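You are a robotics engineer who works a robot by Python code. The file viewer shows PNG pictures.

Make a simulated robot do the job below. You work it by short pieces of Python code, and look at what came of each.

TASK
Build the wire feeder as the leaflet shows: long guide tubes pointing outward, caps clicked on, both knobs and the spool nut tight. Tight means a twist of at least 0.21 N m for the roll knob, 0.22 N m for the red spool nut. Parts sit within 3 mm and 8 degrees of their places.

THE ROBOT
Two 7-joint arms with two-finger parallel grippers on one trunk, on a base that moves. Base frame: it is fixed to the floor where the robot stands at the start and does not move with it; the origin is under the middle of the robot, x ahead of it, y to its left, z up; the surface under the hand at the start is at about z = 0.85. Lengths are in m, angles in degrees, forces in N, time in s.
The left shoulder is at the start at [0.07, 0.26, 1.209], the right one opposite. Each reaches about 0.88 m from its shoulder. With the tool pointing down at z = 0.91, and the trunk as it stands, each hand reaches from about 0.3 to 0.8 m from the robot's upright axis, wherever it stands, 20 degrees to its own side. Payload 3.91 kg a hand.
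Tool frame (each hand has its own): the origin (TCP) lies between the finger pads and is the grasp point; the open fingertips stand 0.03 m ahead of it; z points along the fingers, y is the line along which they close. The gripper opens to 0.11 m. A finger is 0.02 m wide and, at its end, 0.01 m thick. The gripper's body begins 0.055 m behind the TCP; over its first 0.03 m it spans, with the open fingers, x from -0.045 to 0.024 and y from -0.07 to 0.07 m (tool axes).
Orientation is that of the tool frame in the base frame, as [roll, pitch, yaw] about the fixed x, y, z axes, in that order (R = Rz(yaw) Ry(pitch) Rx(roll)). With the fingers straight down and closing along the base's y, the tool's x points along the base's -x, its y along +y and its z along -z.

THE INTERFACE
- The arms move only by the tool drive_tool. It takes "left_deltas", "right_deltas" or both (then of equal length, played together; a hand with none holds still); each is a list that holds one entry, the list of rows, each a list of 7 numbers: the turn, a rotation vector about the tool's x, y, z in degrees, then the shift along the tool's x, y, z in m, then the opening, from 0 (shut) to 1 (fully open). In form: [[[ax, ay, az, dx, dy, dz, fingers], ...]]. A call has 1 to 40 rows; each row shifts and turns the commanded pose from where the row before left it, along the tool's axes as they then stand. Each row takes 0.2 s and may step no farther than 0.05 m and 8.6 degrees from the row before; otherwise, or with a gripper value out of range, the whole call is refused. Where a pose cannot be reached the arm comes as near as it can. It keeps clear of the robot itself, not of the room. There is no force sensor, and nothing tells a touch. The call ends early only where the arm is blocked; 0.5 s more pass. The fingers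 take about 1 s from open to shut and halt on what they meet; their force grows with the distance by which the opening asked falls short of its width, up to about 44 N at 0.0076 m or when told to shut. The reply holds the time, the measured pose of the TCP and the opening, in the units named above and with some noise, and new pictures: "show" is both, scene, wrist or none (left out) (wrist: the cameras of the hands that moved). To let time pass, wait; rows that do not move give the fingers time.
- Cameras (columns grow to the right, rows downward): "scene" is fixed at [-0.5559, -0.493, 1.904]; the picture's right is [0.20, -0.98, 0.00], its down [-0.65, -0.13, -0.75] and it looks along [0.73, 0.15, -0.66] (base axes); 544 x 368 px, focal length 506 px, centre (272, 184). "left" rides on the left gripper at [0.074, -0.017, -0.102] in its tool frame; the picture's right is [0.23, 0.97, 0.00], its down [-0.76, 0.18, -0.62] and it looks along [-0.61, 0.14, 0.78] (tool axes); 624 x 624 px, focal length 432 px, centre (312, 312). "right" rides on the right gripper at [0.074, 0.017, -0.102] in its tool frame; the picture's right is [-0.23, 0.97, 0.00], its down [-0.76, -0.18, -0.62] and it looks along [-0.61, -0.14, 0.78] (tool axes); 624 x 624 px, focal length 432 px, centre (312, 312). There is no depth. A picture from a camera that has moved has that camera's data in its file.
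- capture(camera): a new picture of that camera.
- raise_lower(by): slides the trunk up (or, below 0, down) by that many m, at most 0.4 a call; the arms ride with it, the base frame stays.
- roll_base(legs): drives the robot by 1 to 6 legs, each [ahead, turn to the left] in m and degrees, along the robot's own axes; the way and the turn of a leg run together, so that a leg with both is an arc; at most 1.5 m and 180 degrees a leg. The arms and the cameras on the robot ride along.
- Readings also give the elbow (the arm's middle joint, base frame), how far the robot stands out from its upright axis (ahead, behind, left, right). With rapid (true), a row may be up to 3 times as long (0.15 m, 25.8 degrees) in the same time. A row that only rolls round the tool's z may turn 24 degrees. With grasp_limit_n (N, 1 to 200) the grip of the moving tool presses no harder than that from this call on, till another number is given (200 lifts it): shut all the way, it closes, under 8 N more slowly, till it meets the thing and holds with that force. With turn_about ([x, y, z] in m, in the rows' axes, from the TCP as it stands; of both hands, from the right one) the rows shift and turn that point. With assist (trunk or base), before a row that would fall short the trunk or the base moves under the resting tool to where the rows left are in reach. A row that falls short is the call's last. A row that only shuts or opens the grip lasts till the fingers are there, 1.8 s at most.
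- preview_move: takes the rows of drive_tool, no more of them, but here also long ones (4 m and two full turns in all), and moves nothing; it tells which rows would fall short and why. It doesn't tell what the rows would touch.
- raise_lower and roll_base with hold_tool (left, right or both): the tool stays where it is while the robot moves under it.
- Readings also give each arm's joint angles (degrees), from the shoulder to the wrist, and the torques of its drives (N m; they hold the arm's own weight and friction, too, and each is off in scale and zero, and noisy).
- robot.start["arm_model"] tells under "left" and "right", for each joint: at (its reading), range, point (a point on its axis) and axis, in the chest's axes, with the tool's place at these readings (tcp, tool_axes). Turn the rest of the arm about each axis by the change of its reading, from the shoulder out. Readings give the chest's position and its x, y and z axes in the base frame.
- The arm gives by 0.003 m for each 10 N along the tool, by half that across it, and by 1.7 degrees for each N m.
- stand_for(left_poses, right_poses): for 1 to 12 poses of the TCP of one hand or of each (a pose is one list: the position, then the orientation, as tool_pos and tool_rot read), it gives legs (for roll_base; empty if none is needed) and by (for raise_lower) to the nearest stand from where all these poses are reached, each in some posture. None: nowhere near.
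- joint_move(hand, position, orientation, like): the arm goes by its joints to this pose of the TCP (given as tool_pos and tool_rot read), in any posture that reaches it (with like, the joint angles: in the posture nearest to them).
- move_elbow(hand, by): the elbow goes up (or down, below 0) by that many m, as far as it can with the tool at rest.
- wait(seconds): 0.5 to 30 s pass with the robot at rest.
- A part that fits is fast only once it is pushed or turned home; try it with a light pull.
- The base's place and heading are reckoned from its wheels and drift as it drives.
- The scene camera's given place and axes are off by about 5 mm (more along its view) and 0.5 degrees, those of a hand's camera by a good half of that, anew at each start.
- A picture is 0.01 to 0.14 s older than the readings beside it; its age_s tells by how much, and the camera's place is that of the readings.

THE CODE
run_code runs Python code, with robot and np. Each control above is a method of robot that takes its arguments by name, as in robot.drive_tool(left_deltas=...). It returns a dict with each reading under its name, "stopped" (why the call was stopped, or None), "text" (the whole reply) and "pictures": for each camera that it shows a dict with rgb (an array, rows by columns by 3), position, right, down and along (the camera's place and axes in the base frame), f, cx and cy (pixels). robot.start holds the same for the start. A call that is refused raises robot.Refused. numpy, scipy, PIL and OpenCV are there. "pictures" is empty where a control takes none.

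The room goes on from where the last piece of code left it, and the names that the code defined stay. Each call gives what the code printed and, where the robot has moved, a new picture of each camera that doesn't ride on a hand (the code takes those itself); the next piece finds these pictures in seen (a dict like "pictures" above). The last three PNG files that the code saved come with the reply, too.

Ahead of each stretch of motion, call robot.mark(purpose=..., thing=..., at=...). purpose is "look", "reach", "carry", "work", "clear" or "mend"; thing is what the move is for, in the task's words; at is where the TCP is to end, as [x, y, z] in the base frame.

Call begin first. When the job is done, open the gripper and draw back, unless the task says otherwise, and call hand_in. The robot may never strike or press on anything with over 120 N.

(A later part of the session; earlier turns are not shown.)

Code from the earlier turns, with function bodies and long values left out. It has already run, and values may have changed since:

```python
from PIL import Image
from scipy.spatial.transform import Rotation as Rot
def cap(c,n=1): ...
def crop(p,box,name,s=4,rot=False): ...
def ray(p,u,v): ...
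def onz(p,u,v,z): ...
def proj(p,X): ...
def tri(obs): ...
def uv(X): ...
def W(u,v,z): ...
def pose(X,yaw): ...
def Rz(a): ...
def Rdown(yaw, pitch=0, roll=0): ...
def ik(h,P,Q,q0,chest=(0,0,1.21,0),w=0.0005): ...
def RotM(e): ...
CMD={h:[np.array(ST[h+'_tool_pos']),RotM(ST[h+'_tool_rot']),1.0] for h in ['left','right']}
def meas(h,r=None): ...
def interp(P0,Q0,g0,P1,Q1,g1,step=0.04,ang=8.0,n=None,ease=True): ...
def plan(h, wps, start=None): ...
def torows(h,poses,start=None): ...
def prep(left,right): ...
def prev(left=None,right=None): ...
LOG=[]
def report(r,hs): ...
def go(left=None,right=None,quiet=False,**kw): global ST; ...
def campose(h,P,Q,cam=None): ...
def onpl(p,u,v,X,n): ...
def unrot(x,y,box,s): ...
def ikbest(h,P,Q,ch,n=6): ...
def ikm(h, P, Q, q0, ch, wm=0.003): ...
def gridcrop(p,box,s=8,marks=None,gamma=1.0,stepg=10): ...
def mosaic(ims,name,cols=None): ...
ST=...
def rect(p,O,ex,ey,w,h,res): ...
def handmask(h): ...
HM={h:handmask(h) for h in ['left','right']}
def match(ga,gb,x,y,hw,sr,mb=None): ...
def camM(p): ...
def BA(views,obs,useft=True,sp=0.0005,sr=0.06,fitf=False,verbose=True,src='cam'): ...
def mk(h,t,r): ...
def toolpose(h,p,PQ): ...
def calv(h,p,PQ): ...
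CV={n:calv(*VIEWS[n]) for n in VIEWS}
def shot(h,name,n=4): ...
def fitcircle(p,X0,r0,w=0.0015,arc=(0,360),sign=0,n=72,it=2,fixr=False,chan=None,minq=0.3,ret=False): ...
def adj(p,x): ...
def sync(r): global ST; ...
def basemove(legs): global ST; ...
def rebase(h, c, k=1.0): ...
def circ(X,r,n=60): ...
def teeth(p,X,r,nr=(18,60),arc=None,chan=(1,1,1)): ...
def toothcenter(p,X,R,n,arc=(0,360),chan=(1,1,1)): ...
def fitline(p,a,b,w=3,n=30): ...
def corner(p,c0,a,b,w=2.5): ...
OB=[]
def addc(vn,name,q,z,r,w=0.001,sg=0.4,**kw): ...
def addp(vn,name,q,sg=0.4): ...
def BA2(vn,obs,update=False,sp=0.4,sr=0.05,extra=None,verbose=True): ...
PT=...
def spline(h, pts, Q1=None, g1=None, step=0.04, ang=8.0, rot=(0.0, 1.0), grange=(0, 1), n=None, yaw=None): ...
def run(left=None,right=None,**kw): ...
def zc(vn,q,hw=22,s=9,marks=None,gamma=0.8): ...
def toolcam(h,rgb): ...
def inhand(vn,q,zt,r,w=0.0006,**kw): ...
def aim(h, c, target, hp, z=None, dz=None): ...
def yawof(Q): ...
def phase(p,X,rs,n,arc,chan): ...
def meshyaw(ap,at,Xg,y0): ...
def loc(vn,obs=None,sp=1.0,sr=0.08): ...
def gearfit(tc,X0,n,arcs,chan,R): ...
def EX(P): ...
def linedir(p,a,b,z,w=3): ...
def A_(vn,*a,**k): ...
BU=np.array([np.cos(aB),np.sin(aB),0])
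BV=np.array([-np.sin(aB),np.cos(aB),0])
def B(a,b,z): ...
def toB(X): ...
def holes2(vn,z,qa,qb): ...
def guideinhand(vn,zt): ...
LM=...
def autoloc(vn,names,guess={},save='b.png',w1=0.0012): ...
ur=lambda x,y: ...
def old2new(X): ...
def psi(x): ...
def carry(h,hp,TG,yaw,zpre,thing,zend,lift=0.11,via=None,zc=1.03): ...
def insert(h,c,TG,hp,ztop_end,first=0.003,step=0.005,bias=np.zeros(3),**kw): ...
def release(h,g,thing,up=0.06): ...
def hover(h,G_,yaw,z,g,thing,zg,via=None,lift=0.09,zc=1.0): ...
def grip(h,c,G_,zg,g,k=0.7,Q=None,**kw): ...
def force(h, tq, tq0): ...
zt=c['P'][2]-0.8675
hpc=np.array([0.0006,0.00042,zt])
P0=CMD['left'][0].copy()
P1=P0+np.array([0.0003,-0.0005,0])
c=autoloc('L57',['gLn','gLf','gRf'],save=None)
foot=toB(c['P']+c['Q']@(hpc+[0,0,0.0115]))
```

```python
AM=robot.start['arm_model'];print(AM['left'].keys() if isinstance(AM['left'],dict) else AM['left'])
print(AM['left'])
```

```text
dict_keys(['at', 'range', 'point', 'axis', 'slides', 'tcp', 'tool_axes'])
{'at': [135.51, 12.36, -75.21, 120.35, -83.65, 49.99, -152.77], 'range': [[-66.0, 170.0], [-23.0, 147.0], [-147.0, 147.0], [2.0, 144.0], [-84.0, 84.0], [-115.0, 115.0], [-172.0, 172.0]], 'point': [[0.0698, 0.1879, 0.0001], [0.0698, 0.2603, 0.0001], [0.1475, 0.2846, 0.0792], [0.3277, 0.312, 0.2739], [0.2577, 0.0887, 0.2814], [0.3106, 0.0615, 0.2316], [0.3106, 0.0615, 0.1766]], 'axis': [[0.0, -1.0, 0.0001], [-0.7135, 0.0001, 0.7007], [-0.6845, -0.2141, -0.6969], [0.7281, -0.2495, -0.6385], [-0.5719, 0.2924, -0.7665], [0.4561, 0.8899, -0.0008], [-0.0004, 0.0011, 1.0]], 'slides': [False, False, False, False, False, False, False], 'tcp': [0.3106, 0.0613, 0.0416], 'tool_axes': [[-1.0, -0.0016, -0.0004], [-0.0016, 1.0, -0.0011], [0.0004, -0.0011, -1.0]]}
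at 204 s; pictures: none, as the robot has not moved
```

```python
def jac(h,r):
    M=AM[h];q=np.radians(np.array(r[h+'_joint angles'])-M['at']);R=np.eye(3);t=np.zeros(3);ax=[];pt=[]
    for i in range(7):
        a=R@np.array(M['axis'][i]);p=R@np.array(M['point'][i])+t;ax.append(a/np.linalg.norm(a));pt.append(p)
        Ri=Rot.from_rotvec(ax[-1]*q[i]).as_matrix();R=Ri@R;t=Ri@(t-p)+p
    tcp=R@np.array(M['tcp'])+t;C=np.array(r['chest axes']).T
    if abs(C[1,0]-np.sin(np.radians(-22.8)))>0.1: C=C.T
    J=np.array([np.r_[C@np.cross(ax[i],tcp-pt[i]),C@ax[i]] for i in range(7)]).T
    return J,C@tcp+r['chest position']
def wrench(h,r,r0):
    J,_=jac(h,r);dt=np.array(r[h+'_joint torques'])-r0[h+'_joint torques']
    sg=np.array([.5,.4,.3,.3,.12,.12,.08])
    A=np.r_[J.T/sg[:,None],np.diag([1/30,1/30,1/50,1/0.5,1/0.5,1/1.])];b=np.r_[dt/sg,np.zeros(6)]
    w=np.linalg.lstsq(A,b,rcond=None)[0];return w
print(jac('left',ST)[1],ST['left_tool_pos'])
L=[x[0] for x in LOG[-22:]]
ref=None
for i,r in enumerate(L):
    if r['clock'] in (184.3,198.3): ref=r
    if ref is not None:
        w=wrench('left',r,ref);print(r['clock'],r['left_tool_pos'],'F(u,v,z) by hand',uv(w[:3]).round(1),'M',uv(w[3:]).round(2))
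```

```text
[ 0.4065 -0.1985  0.9663] [0.4074, -0.1992, 0.9658]
184.3 [0.376, -0.2651, 0.9755] F(u,v,z) by hand [0. 0. 0.] M [0. 0. 0.]
185.9 [0.3745, -0.2623, 0.9631] F(u,v,z) by hand [ 1.5 -1.5 -8.8] M [ 0.33  0.37 -0.04]
186.7 [0.3757, -0.2622, 0.9618] F(u,v,z) by hand [  0.4  -1.6 -29.2] M [-0.12  0.17 -0.  ]
187.6 [0.3759, -0.2624, 0.9618] F(u,v,z) by hand [ 4.4 -5.   3.2] M [ 0.75  0.29 -0.  ]
188.6 [0.3758, -0.2617, 0.961] F(u,v,z) by hand [ 1.3 -2.6 -1.1] M [ 0.67  0.21 -0.04]
192.5 [0.7291, 0.0728, 0.9245] F(u,v,z) by hand [ 3.1 -6.3  5.8] M [ 1.72  1.03 -0.11]
194.0 [0.7293, 0.0701, 0.8901] F(u,v,z) by hand [ 1.  -5.8  7.6] M [ 1.55  0.49 -0.07]
194.8 [0.7295, 0.07, 0.8898] F(u,v,z) by hand [ 2.7 -6.   7.7] M [ 1.66  0.94 -0.04]
198.3 [0.409, -0.2019, 0.9743] F(u,v,z) by hand [0. 0. 0.] M [0. 0. 0.]
199.9 [0.4075, -0.1986, 0.9648] F(u,v,z) by hand [ 0.5 -1.1 -2.8] M [0.18 0.07 0.03]
200.8 [0.4072, -0.1998, 0.962] F(u,v,z) by hand [ -2.5  -0.3 -21.1] M [ 0.05  0.1  -0.11]
201.8 [0.4064, -0.199, 0.9668] F(u,v,z) by hand [ 0.8 -0.8 -2.9] M [ 0.29  0.36 -0.04]
203.0 [0.4069, -0.1995, 0.9623] F(u,v,z) by hand [ -0.6  -2.8 -32.3] M [-0.02 -0.01  0.01]
204.3 [0.4074, -0.1992, 0.9658] F(u,v,z) by hand [ 1.5 -1.4 -1. ] M [ 0.19  0.32 -0.01]
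at 204 s; pictures: none, as the robot has not moved
```

```python
ims=[]
for vn in ['L52','L53','L57']:
    c=CV[vn];d=c['position']-PT['iR'];a=np.degrees(np.arctan2(d[1],d[0]));dh=d[:2]/np.linalg.norm(d[:2]);k=d[2]/np.linalg.norm(d[:2])
    ft=fitcircle(c,np.r_[PT['iR'][:2],0.9405],0.00887,0.001,fixr=True)
    ff=fitcircle(c,np.r_[PT['iR'][:2],0.929],0.00887,0.001,arc=(a-75,a+75),fixr=True)
    fr=fitcircle(c,np.r_[PT['iR'][:2],0.9286],0.0152,0.0009,arc=(a-125,a+125))
    for nm,f_ in [('top',ft),('foot',ff),('roll',fr)]:
        off=(f_['X']-PT['iR'])[:2];print(vn,nm,toB(f_['X']),'r',round(f_['r']*1e3,2),'z if on axis',round((f_['X'][2]-off@dh*k)*1e3,2),'side',round(np.cross(dh,off)*1e3,2),round(f_['mad'],2))
    ims.append(zc(vn,ft['uv']-[5,20],55,5.5,[ft['E'],ff['E'],fr['E']]))
mosaic(ims,'a.png')
```

```text
L52 top [ 16.39 -35.98 940.5 ] r 8.87 z if on axis 940.68 side 0.32 0.11
L52 foot [ 16.59 -36.18 929.  ] r 8.87 z if on axis 929.26 side 0.05 0.09
L52 roll [ 16.47 -35.71 928.6 ] r 14.99 z if on axis 928.48 side 0.39 0.07
L53 top [ 16.42 -36.07 940.5 ] r 8.87 z if on axis 940.72 side 0.25 0.11
L53 foot [ 16.61 -36.17 929.  ] r 8.87 z if on axis 929.21 side 0.04 0.1
L53 roll [ 16.59 -35.82 928.6 ] r 15.12 z if on axis 928.52 side 0.23 0.08
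L57 top [ 16.46 -36.07 940.5 ] r 8.87 z if on axis 940.7 side 0.22 0.12
L57 foot [ 16.68 -36.14 929.  ] r 8.87 z if on axis 929.16 side -0.01 0.07
L57 roll [ 16.65 -35.82 928.6 ] r 15.14 z if on axis 928.49 side 0.18 0.06
at 204 s; pictures: a.png
```

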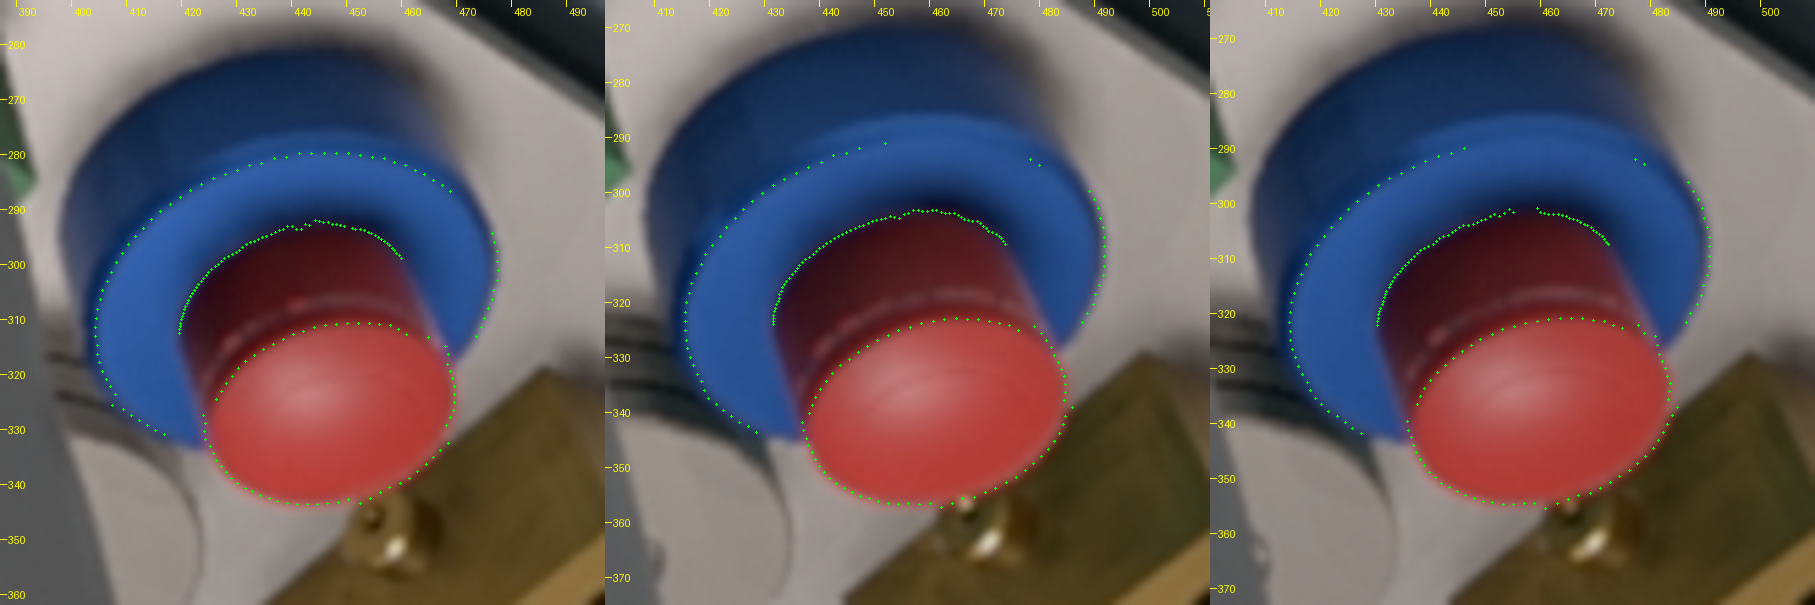

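```python
ref=[x[0] for x in LOG if x[0]['clock']==201.8][0]
def capstate(vn,names):
    c=shot('left',vn);c=autoloc(vn,names,save=None)
    fh=inhand(vn,(303,254),zt,0.00887,0.0006,fixr=True)
    w=wrench('left',ST,ref)
    print(vn,'foot',toB(c['P']+c['Q']@(hpc+[0,0,0.0115])),'F',uv(w[:3]).round(1),'M',uv(w[3:]).round(2),[(o[1],np.round(o[2:4],2)) for o in OB if o[0]==vn],'cap px',fh['uv'].round(2));return c
robot.mark(purpose='work',thing='the second red cap',at=(CV['L56']['P']).tolist())
P2=P1+0.0005*BU+0.0002*BV
go([dict(P=P2-[0,0,0.0155],n=6)])
c=capstate('L58',['gLn','gLf','gRf'])
mosaic([zc(v,(303,235),70,6,None,gamma=0.6) for v in ['L56','L58']],'a.png')
```

```text
left P [ 0.4067 -0.1998  0.962 ] err mm [-1.4 -1.9 11.9] rot err [-0.25 -0.37  0.41] w 0.0168 
   q [107.4, -9.3, -107.2, 104.9, -66.4, 11.2, 39.6] tq [11.01, -0.66, 0.65, 0.3, 0.54, -0.12, 0.03]
t 205.6 stopped None chest [0.0601, 0.0018, 1.2098]
  gLn [-11.56  75.23] 0.07 72
  gLf [10.51 75.23] 0.04 67
  gRf [ 10.72 -77.5 ] 0.05 53
loc L58 [ 0.42  0.42 -0.48 -0.01  0.   -0.02] res [[0.0, -0.1], [0.0, -0.1], [-0.1, 0.1]]
in hand [ 0.05  0.55 22.35] d 17.74 mad 0.12 61
L58 foot [ 16.23  35.74 927.59] F [ -1.2  -1.9 -29.7] M [-0.51 -0.3   0.05] [('gLn', array([158.05, 249.08])), ('gLf', array([184.28, 196.61])), ('gRf', array([517.59, 380.75]))] cap px [303.37 255.2 ]
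at 206 s; pictures: scene, a.png
```

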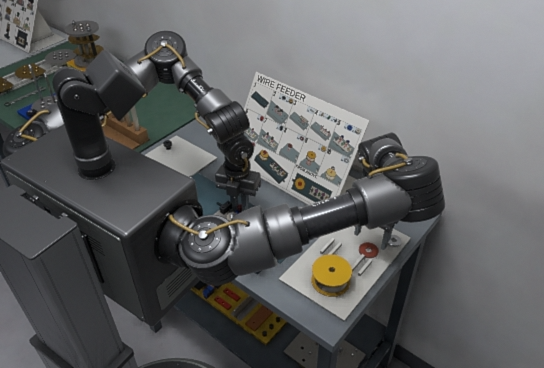

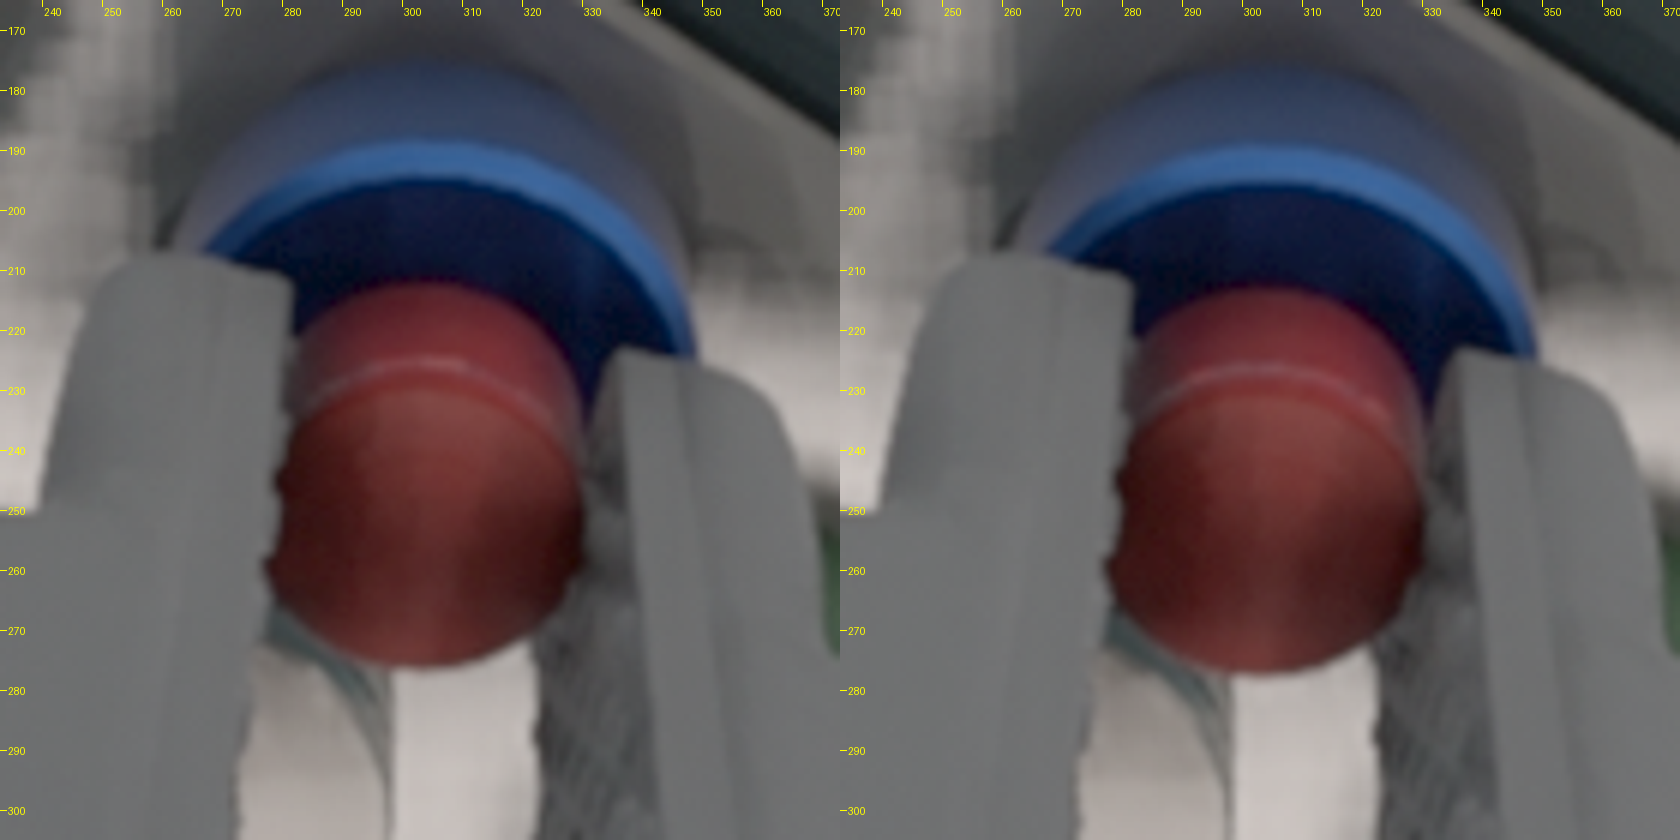

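```python
robot.mark(purpose='work',thing='the second red cap (light pull)',at=c['P'].tolist())
go([dict(P=P1-[0,0,0.0030],n=5)])
c=capstate('L59',['gLn','gLf','gRf'])
mosaic([zc(v,(303,235),70,6,None,gamma=0.6) for v in ['L58','L59']],'a.png')
```

```text
left P [ 0.4069 -0.2     0.9617] err mm [-0.7 -2.2 -0.9] rot err [0.11 0.09 0.21] w 0.0168 
   q [107.5, -9.3, -107.0, 104.9, -66.6, 11.7, 39.5] tq [26.55, 2.63, 7.64, -2.3, 0.1, -0.31, 0.09]
t 206.8 stopped None chest [0.0605, -0.0002, 1.2099]
  gLn [-11.88  75.55] 0.07 72
  gLf [10.29 75.54] 0.04 67
  gRf [ 10.39 -77.85] 0.05 51
loc L59 [ 0.27  0.17 -0.95 -0.   -0.   -0.01] res [[0.1, -0.1], [0.0, -0.1], [-0.1, 0.0]]
in hand [ 0.94  0.45 22.35] d 17.74 mad 0.22 40
L59 foot [ 16.25  35.74 927.27] F [ 0.1 -1.2  7.5] M [-0.15 -0.46  0.08] [('gLn', array([157.99, 249.57])), ('gLf', array([183.93, 197.26])), ('gRf', array([518.49, 381.5 ]))] cap px [303.66 252.83]
at 207 s; pictures: scene, a.png
```

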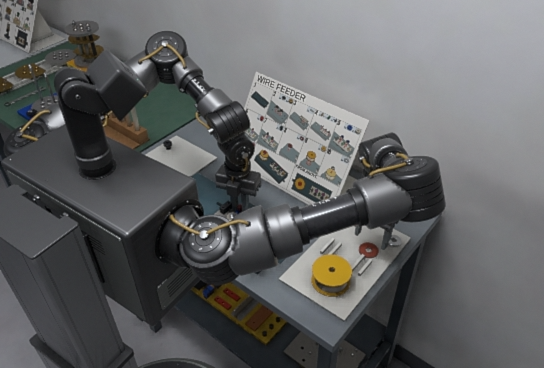

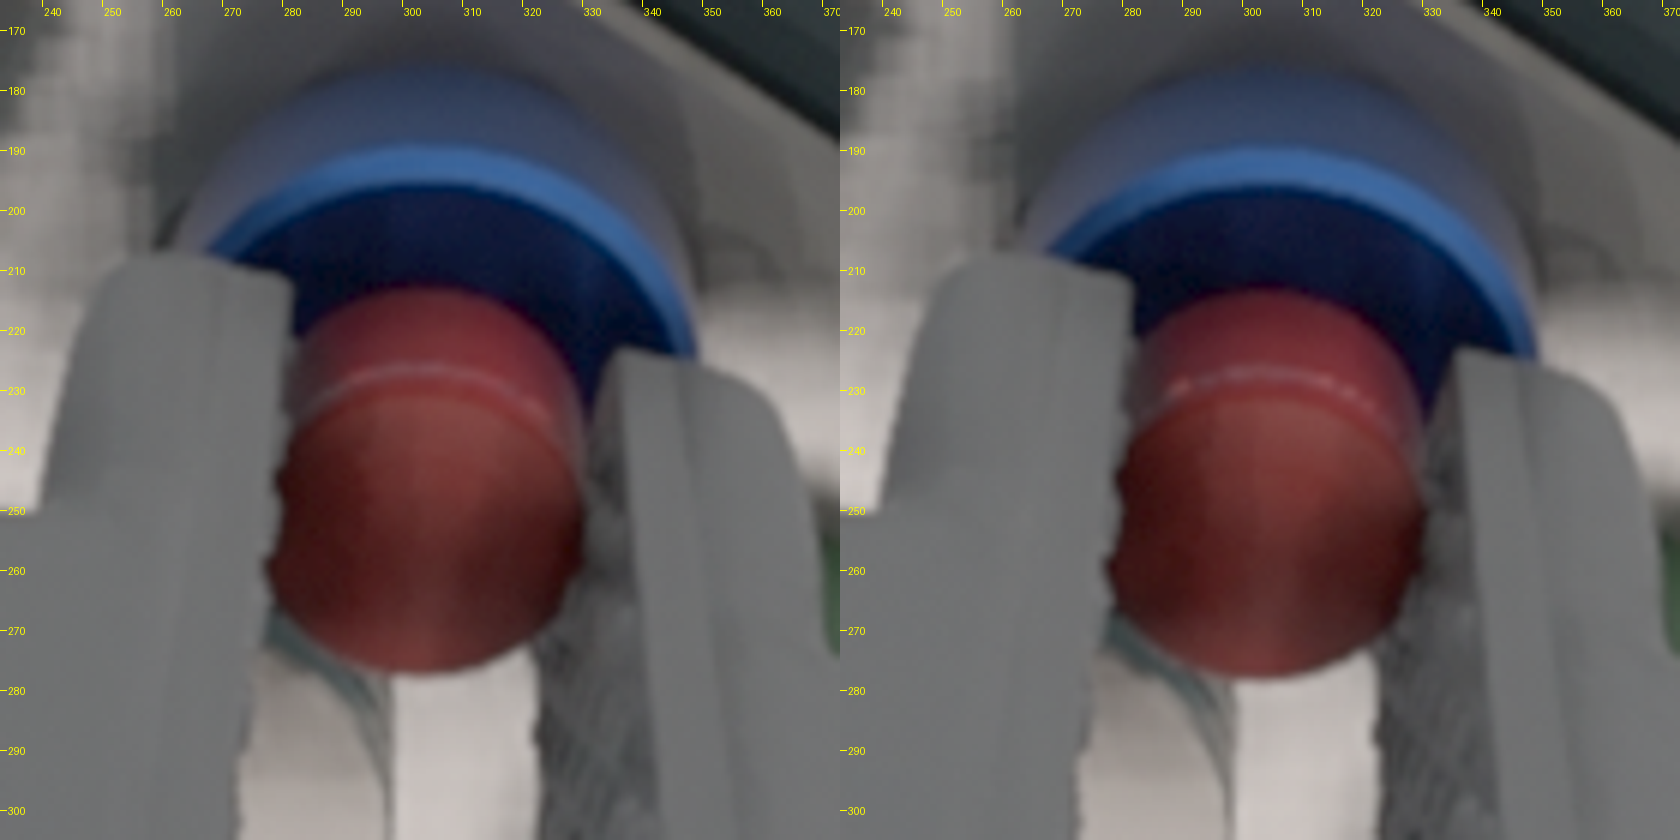

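```python
robot.mark(purpose='clear',thing='the second red cap',at=(CMD['left'][0]+[0,0,0.06]).tolist())
go([dict(P=CMD['left'][0]-[0,0,0.001],g=0.25,n=2)],quiet=True)
knobA=W(0.4529,0.3332,0.8813)
P=CMD['left'][0];robot.mark(purpose='reach',thing='the first black knob',at=[knobA[0],knobA[1],0.902])
pth=spline('left',[P+[0,0,0.085],W(0.455,0.19,1.04),[knobA[0],knobA[1],1.02],[knobA[0],knobA[1],0.935]],Rdown(psi(315)),g1=0.39,rot=(0.08,0.95),grange=(0.3,0.8))
run(pth)
c=shot('left','L60');Image.fromarray(c['rgb']).resize((936,936),Image.BICUBIC).save('b.png');q=proj(c,knobA);print(q,c['P'])
f=addc('L60','knobA',q,0.8813,0.0047,0.0012)
mosaic([zc('L60',f['uv']-[0,10],60,7,[f['E'],f['uv']],gamma=0.5)],'a.png')
```

```text
17 rows: every row is in reach
left P [0.5557 0.0798 0.9345] err mm [-0.6 -1.8 -0.5] rot err [0.03 0.22 0.26] w 0.043 
   q [107.9, 38.5, -119.3, 126.5, -67.5, 1.1, 125.1] tq [23.13, -1.15, 5.66, 0.3, -0.05, 0.06, -0.04]
t 211.7 stopped None chest [0.0611, 0.0008, 1.2087]
[307.5679 209.7692] [0.5556 0.0796 0.9344]
L60 knobA [0.453  0.3331 0.8813] d 8.87 mad 0.34 48
at 212 s; pictures: scene, b.png, a.png
```

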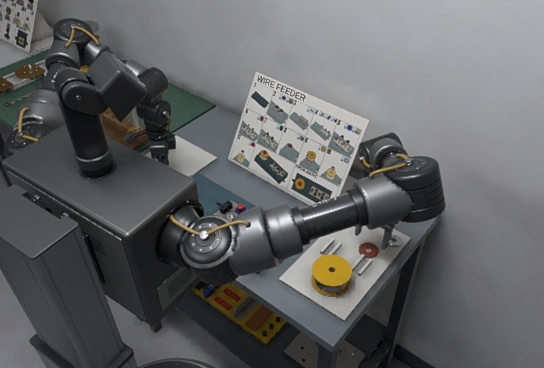

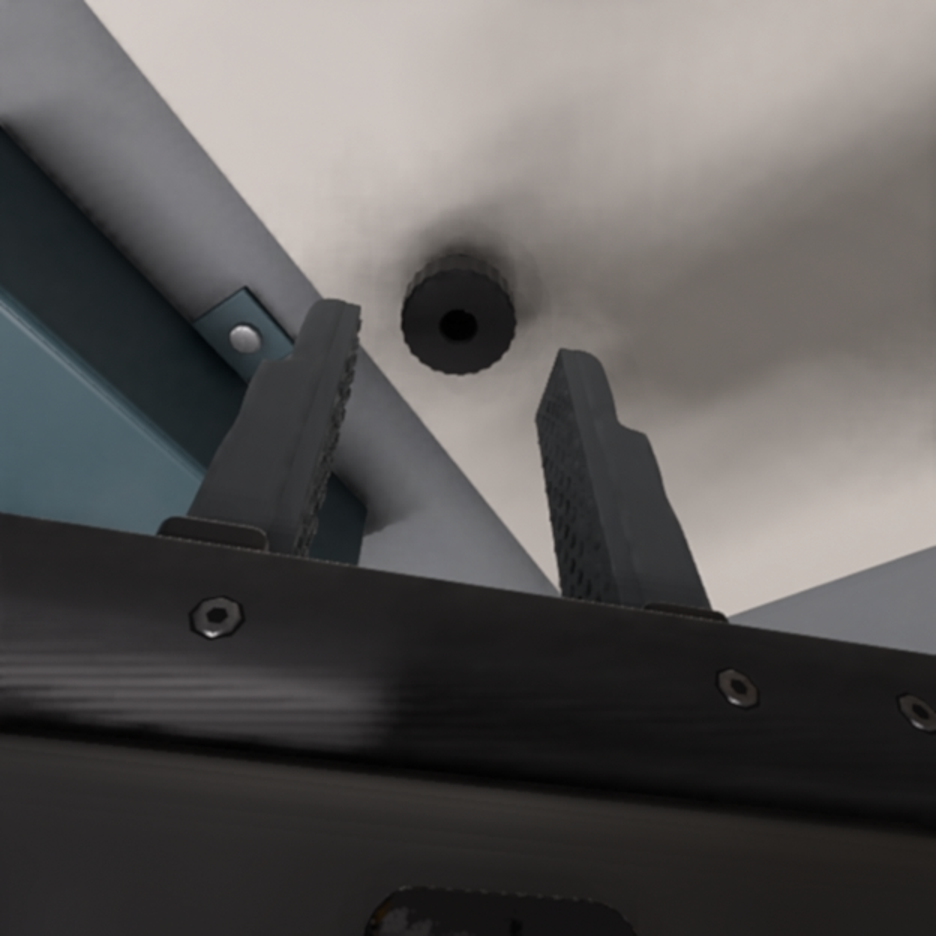

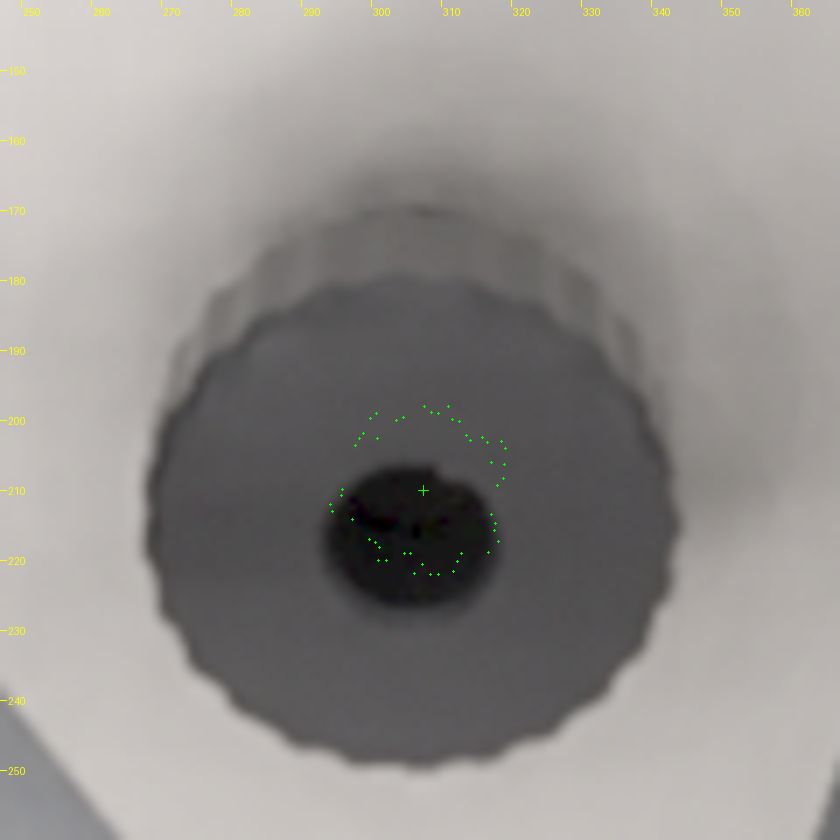

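```python
def gam(c,g=0.5):
    d=dict(c);d['rgb']=255*(c['rgb']/255.)**g;return d
obs=[];ims=[]
for k,c in CV.items():
    if k[0]!='L' or int(k[1:])<3:continue
    X=knobA;q=proj(c,X);d=np.linalg.norm(c['position']-X)
    if 45<q[0]<580 and 45<q[1]<380 and (X-c['position'])@c['along']>0 and d<0.26 and HM['left'][int(q[1]),int(q[0])]>0:
        X0=X if k!='L60' else onz(c,306,214,X[2])
        ff=fitcircle(gam(c),X0,0.0142,0.0015);hw=int(432*0.022/((X-c['position'])@c['along']))
        print(k,uv(ff['X']),round(ff['r']*2e3,2),round(ff['mad'],2),ff['n'],'cam',uv(c['position']-X).round(3))
        ims.append(zc(k,q,hw,400/(2*hw),[ff['E'],ff['uv']],gamma=0.5));obs.append((k,ff))
mosaic(ims[:12],'a.png',4)
```

```text
L13 [0.4528 0.3324 0.8813] 28.93 0.29 55 cam [0.118 0.07  0.137]
L24 [0.4529 0.3323 0.8813] 28.56 0.16 71 cam [0.015 0.03  0.145]
L25 [0.4527 0.3328 0.8813] 28.48 0.14 68 cam [0.014 0.03  0.145]
L26 [0.453  0.3312 0.8813] 29.17 0.08 67 cam [0.016 0.022 0.107]
L44 [0.4528 0.3333 0.8813] 28.21 0.18 70 cam [0.062 0.025 0.144]
L45 [0.4531 0.3327 0.8813] 29.16 0.14 52 cam [0.061 0.025 0.106]
L60 [0.4549 0.3312 0.8813] 29.07 0.09 65 cam [-0.061  0.038  0.152]
at 212 s; pictures: a.png
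```

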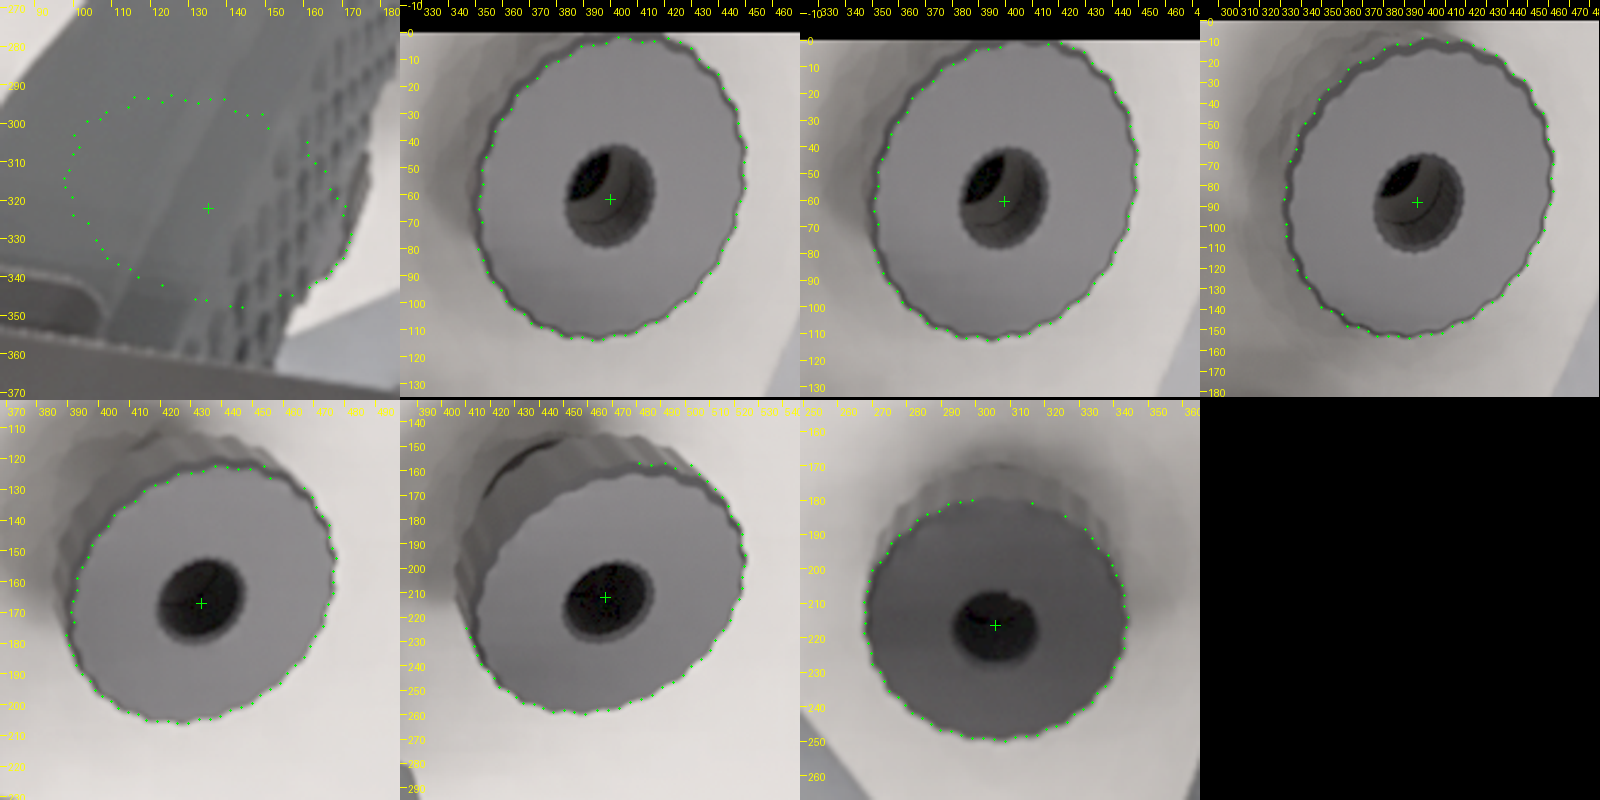

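```python
c=CV['L60'];ff=dict(obs)['L60'];G=onz(c,*ff['uv'],0.8822)
grip('left',c,G,0.9022,0.39,k=0.7)
c=shot('left','L61');print(c['P'],G)
zt=c['P'][2]-0.8820
tc=gam(toolcam('left',c['rgb']))
fh=fitcircle(tc,onz(tc,303,258,zt),0.0145,0.0015);print(fh['X']*1e3,fh['r']*2e3,fh['mad'])
fi=fitcircle(tc,fh['X'],0.0047,0.0008);print(fi['X']*1e3,fi['r']*2e3,fi['mad'])
X,res=tri([(CV['L60'],*ff['uv']),(c,*fh['uv'])]);print(uv(X),res)
mosaic([zc('L61',fh['uv']-[0,10],70,7,[fh['E'],fh['uv'],fi['E']],gamma=0.5)],'a.png')
```

```text
left P [0.5575 0.0791 0.9023] err mm [ 0.6 -0.1  0.1] rot err [0.13 0.25 0.46] w 0.0285 
   q [104.2, 37.7, -121.4, 124.3, -65.1, -2.8, 123.7] tq [23.31, -2.04, 5.48, 0.52, -0.14, 0.11, 0.05]
t 213.7 stopped None chest [0.0611, 0.0008, 1.2084]
[0.5573 0.0793 0.9028] [0.5569 0.0792 0.8822]
[ 0.6071  0.1755 20.7813] 28.708326635316052 0.10601645204613187
[ 0.2692  0.2104 20.7813] 8.408433723480035 0.08771375219135141
[0.457  0.3302 0.8767] [array([0.7, 0.1]), array([-0.9, -0. ])]
at 214 s; pictures: scene, a.png
```

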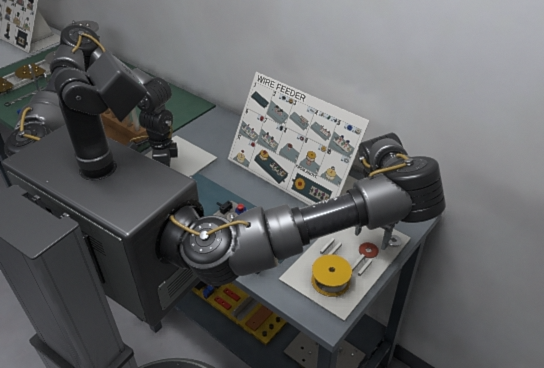

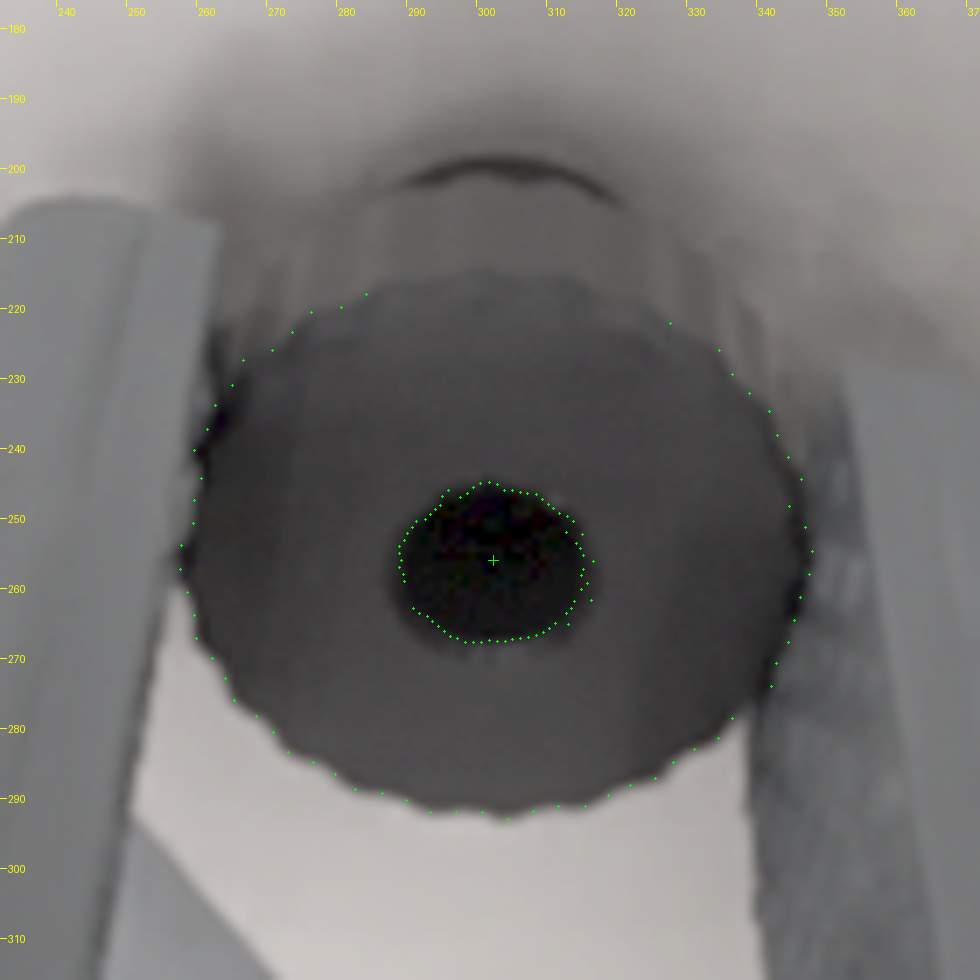

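```python
hpk=np.array([0.00045,0.0002,zt]);HK=0.026
carry('left',hpk,PT['dR'],psi(315),0.9417+0.005+HK+zt,'the first black knob',0.9286+HK+zt,lift=0.13,via=[W(0.44,0.19,1.05)],zc=1.045)
c=shot('left','L62');Image.fromarray(c['rgb']).resize((1248,1248),Image.BICUBIC).save('b.png')
for k in LM: print(k,proj(c,PT[k]).round(1))
```

```text
15 rows: every row is in reach
left P [ 0.3451 -0.2504  0.9958] err mm [-1.  -1.   2.3] rot err [-0.13  0.06  0.21] w 0.0285 
   q [114.0, -19.8, -103.9, 98.9, -64.4, 18.8, 160.7] tq [21.48, 4.61, 5.86, -1.89, -0.13, 0.08, 0.03]
t 217.2 stopped None chest [0.0611, -0.0005, 1.209]
dL [494.6 102.4]
dR [308.2 210.1]
iL [517.5 181.4]
iR [349.7 266.5]
hRn [307.6 182.4]
hRf [345.9 241.4]
hLn [469.7  84.7]
hLf [496.8 161.3]
gCn [397.1 167.6]
gCf [420.2 213.5]
gLn [617.2  42.1]
gLf [626.9 105.7]
gRn [236.5 259.1]
gRf [266.2 293.9]
at 217 s; pictures: scene, b.png
```

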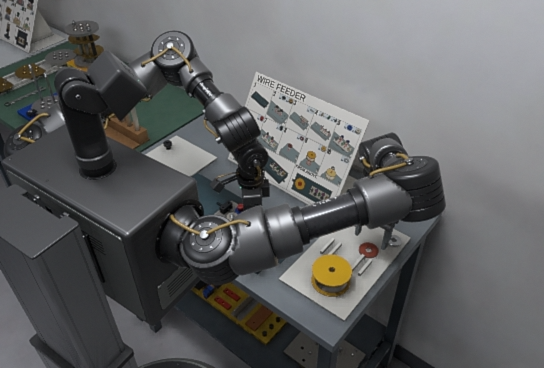

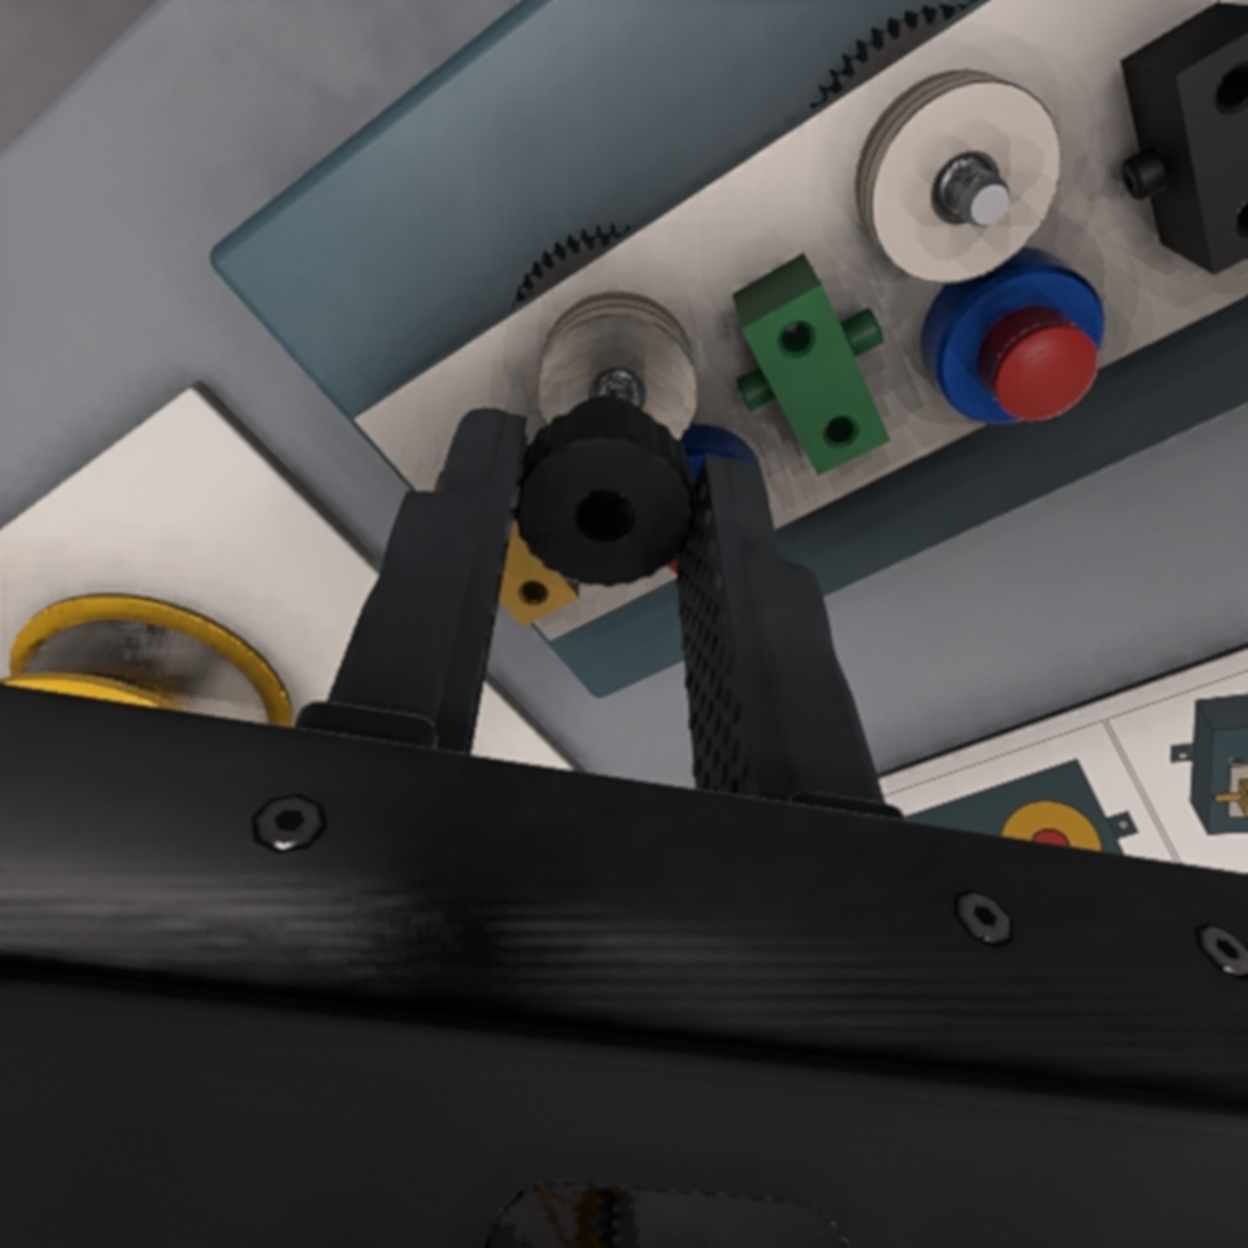

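```python
c=autoloc('L62',['dL','gCn','gCf','gRf'],guess={'dL':(494.7,101.8)})
Y=psi(315)-180+0
d=c['position']-PT['dR'];a=np.degrees(np.arctan2(d[1],d[0]))
fb=fitcircle(c,np.r_[PT['dR'][:2],0.9286],0.0155,0.0012,arc=(a-100,a+100));print('greyR',toB(fb['X']),fb['r'],fb['mad'])
fb2=fitcircle(c,np.r_[PT['dL'][:2],0.9286],0.0155,0.0012);print('greyL',toB(fb2['X']),fb2['r'],fb2['mad'])
fr=fitcircle(c,np.r_[PT['iL'][:2],0.9407],0.00887,0.001,fixr=True);print('capL',toB(fr['X']),fr['mad'])
tc=gam(toolcam('left',c['rgb']))
fh=fitcircle(tc,hpk,0.01435,0.001);print(fh['X']*1e3,fh['r']*2e3,fh['mad'])
fs=fitcircle(tc,hpk+[0,0,HK],0.0085,0.001,arc=(-45,20),fixr=True);print(fs['X']*1e3)
mosaic([zc('L62',(305,220),80,6,[fh['E'],fh['uv'],fb['E'],fs['E']],gamma=0.5),zc('L62',(500,135),100,4.8,[fr['E'],fr['uv'],fb2['E']])],'a.png')
print(toB(c['P']+c['Q']@(hpk+[0,0,HK])))
```

```text
dL [-16.82  36.1 ] 0.02 56
  gCn [-9.97 -0.33] 0.04 71
  gCf [12.19 -0.71] 0.08 66
  gRf [ 12.53 -77.18] 0.15 69
loc L62 [-0.02  0.11 -1.2   0.05  0.01 -0.16] res [[0.3, 0.8], [-1.1, -0.9], [-0.0, -1.3], [-0.6, -1.0]]
greyR [-17.26 -35.49 928.6 ] 0.015768144493599815 0.09423731714137615
greyL [-16.73  35.81 928.6 ] 0.01581079529080174 0.04935361857679073
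capL [ 17.5   36.08 940.7 ] 0.15495961254657994
[ 0.5428  0.2204 20.7813] 28.667365370019645 0.15181811142632104
[ 0.2316  0.2697 46.7813]
[-17.81 -37.33 948.06]
at 217 s; pictures: b.png, a.png
```

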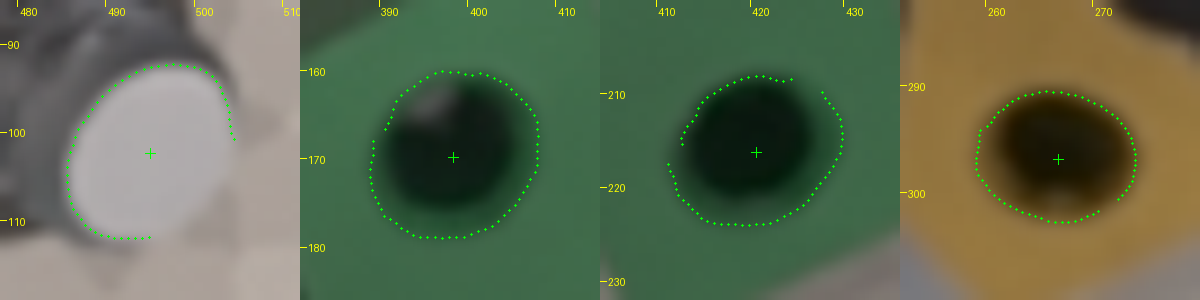

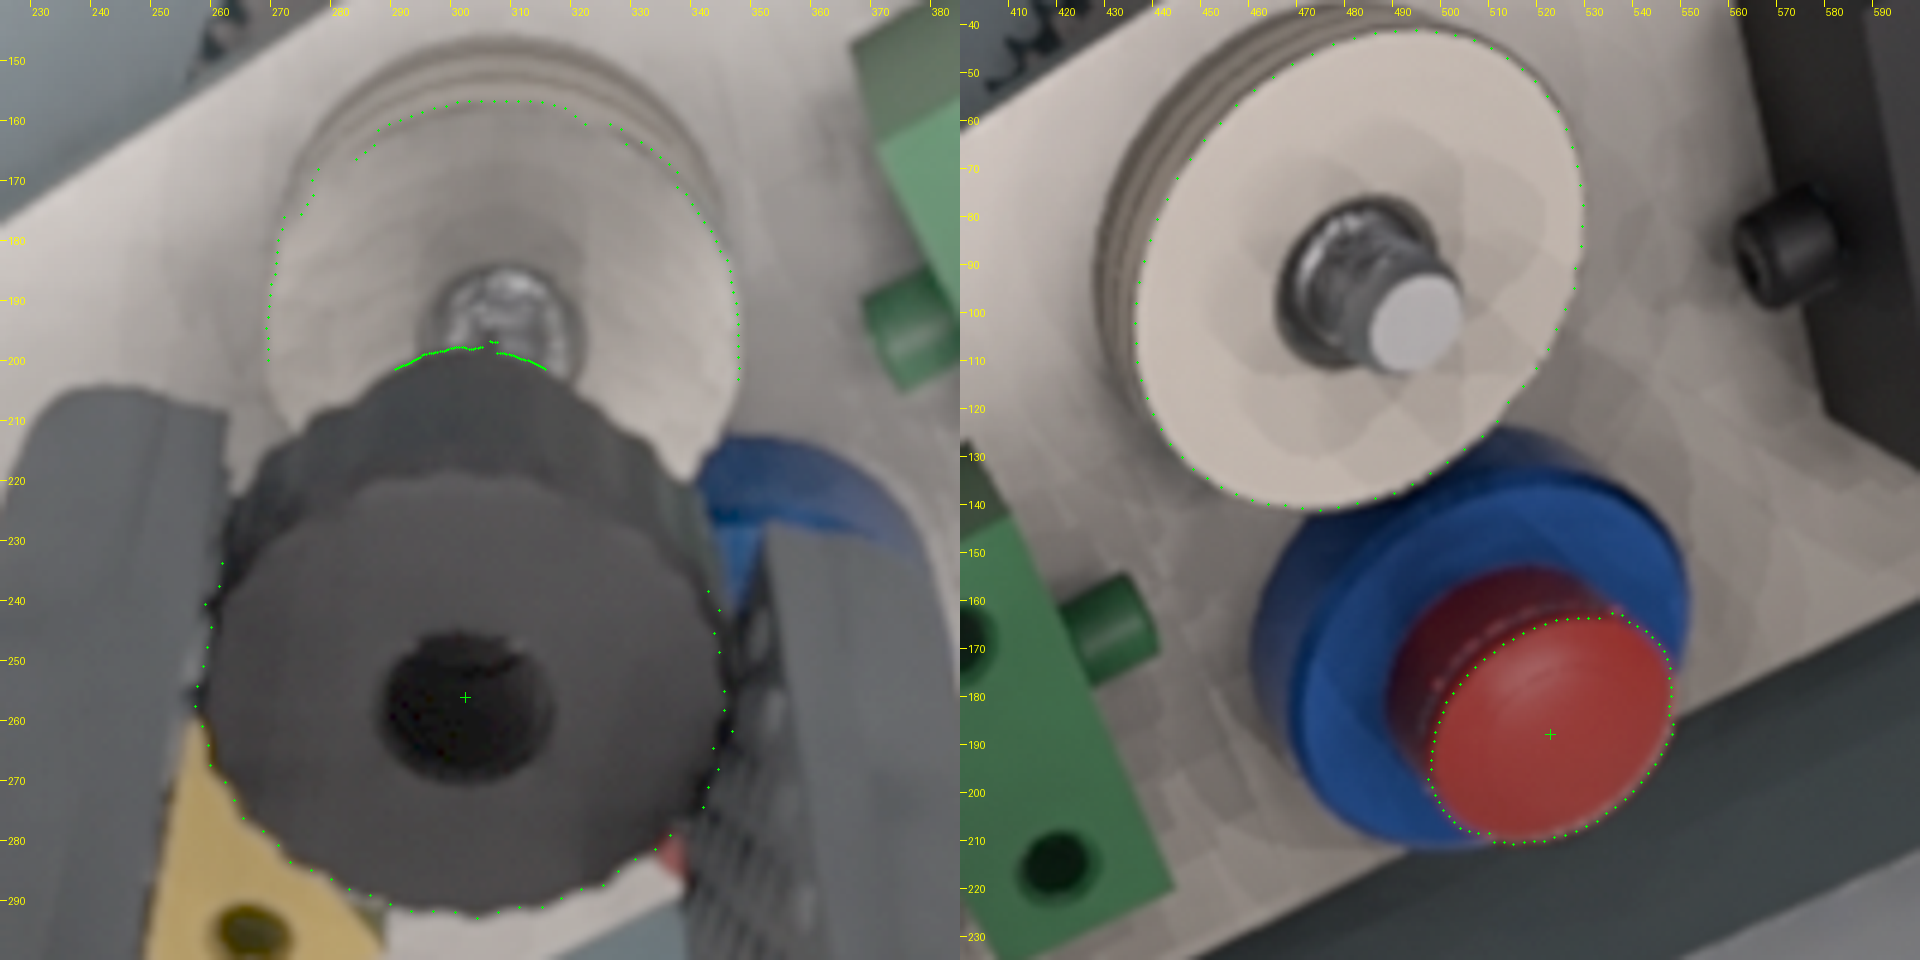

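```python
fhole=fitcircle(c,np.r_[PT['dR'][:2],0.9286],0.0057,0.001,arc=(a-100,a+100));print('hole',toB(fhole['X']),fhole['r'])
fhole2=fitcircle(c,np.r_[PT['dL'][:2],0.9286],0.0057,0.001);print('holeL',toB(fhole2['X']),fhole2['r'])
hpk=np.array([0.0003,0.00022,zt]);ref=ST
TG=B(-17.15,-35.7,0.9417)
insert('left',c,TG,hpk,0.935+HK,first=0.003,step=0.004)
def knobstate(vn,names,guess={},save=None):
    c=shot('left',vn)
    if names: c=autoloc(vn,names,guess,save=save)
    w=wrench('left',ST,ref)
    print(vn,'foot',toB(c['P']+c['Q']@(hpk+[0,0,HK])),'F',uv(w[:3]).round(1),'M',uv(w[3:]).round(2),'cmd-act',((CMD['left'][0]-c['P'])*1e3).round(1));return c
c=knobstate('L63',['dL','gCn','gCf','gRf'],save='b.png')
mosaic([zc('L63',(305,220),80,6,None,gamma=0.5)],'a.png')
```

```text
hole [-16.02 -36.45 928.6 ] 0.005898832768941368
holeL [-16.72  35.87 928.6 ] 0.005846119871851295
offset mm (u,v,z of held point from target) [-0.52 -1.69 32.36]
left P [ 0.3471 -0.2491  0.9797] err mm [-0.2 -0.9 -0.7] rot err [0.03 0.22 0.11] w 0.0285 
   q [111.1, -19.8, -104.1, 98.5, -65.8, 16.7, 159.7] tq [23.14, 4.23, 5.26, -4.25, -0.58, -0.77, 0.03]
t 218.7 stopped None chest [0.0615, -0.0004, 1.2094]
  dL [-16.58  35.53] 0.02 54
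  gCn [-9.75 -0.56] 0.04 72
  gCf [12.16 -0.99] 0.04 56
  gRf [ 12.41 -76.75] 0.14 57
loc L63 [-0.41  0.68 -0.15  0.06  0.01 -0.16] res [[0.3, 0.6], [-1.5, -1.0], [0.0, -1.2], [-0.9, -0.6]]
L63 foot [-16.92 -35.31 933.08] F [ 5.8 -5.6 -0.3] M [1.3  0.01 0.  ] cmd-act [0.8 0.6 0.6]
at 219 s; pictures: scene, b.png, a.png
```

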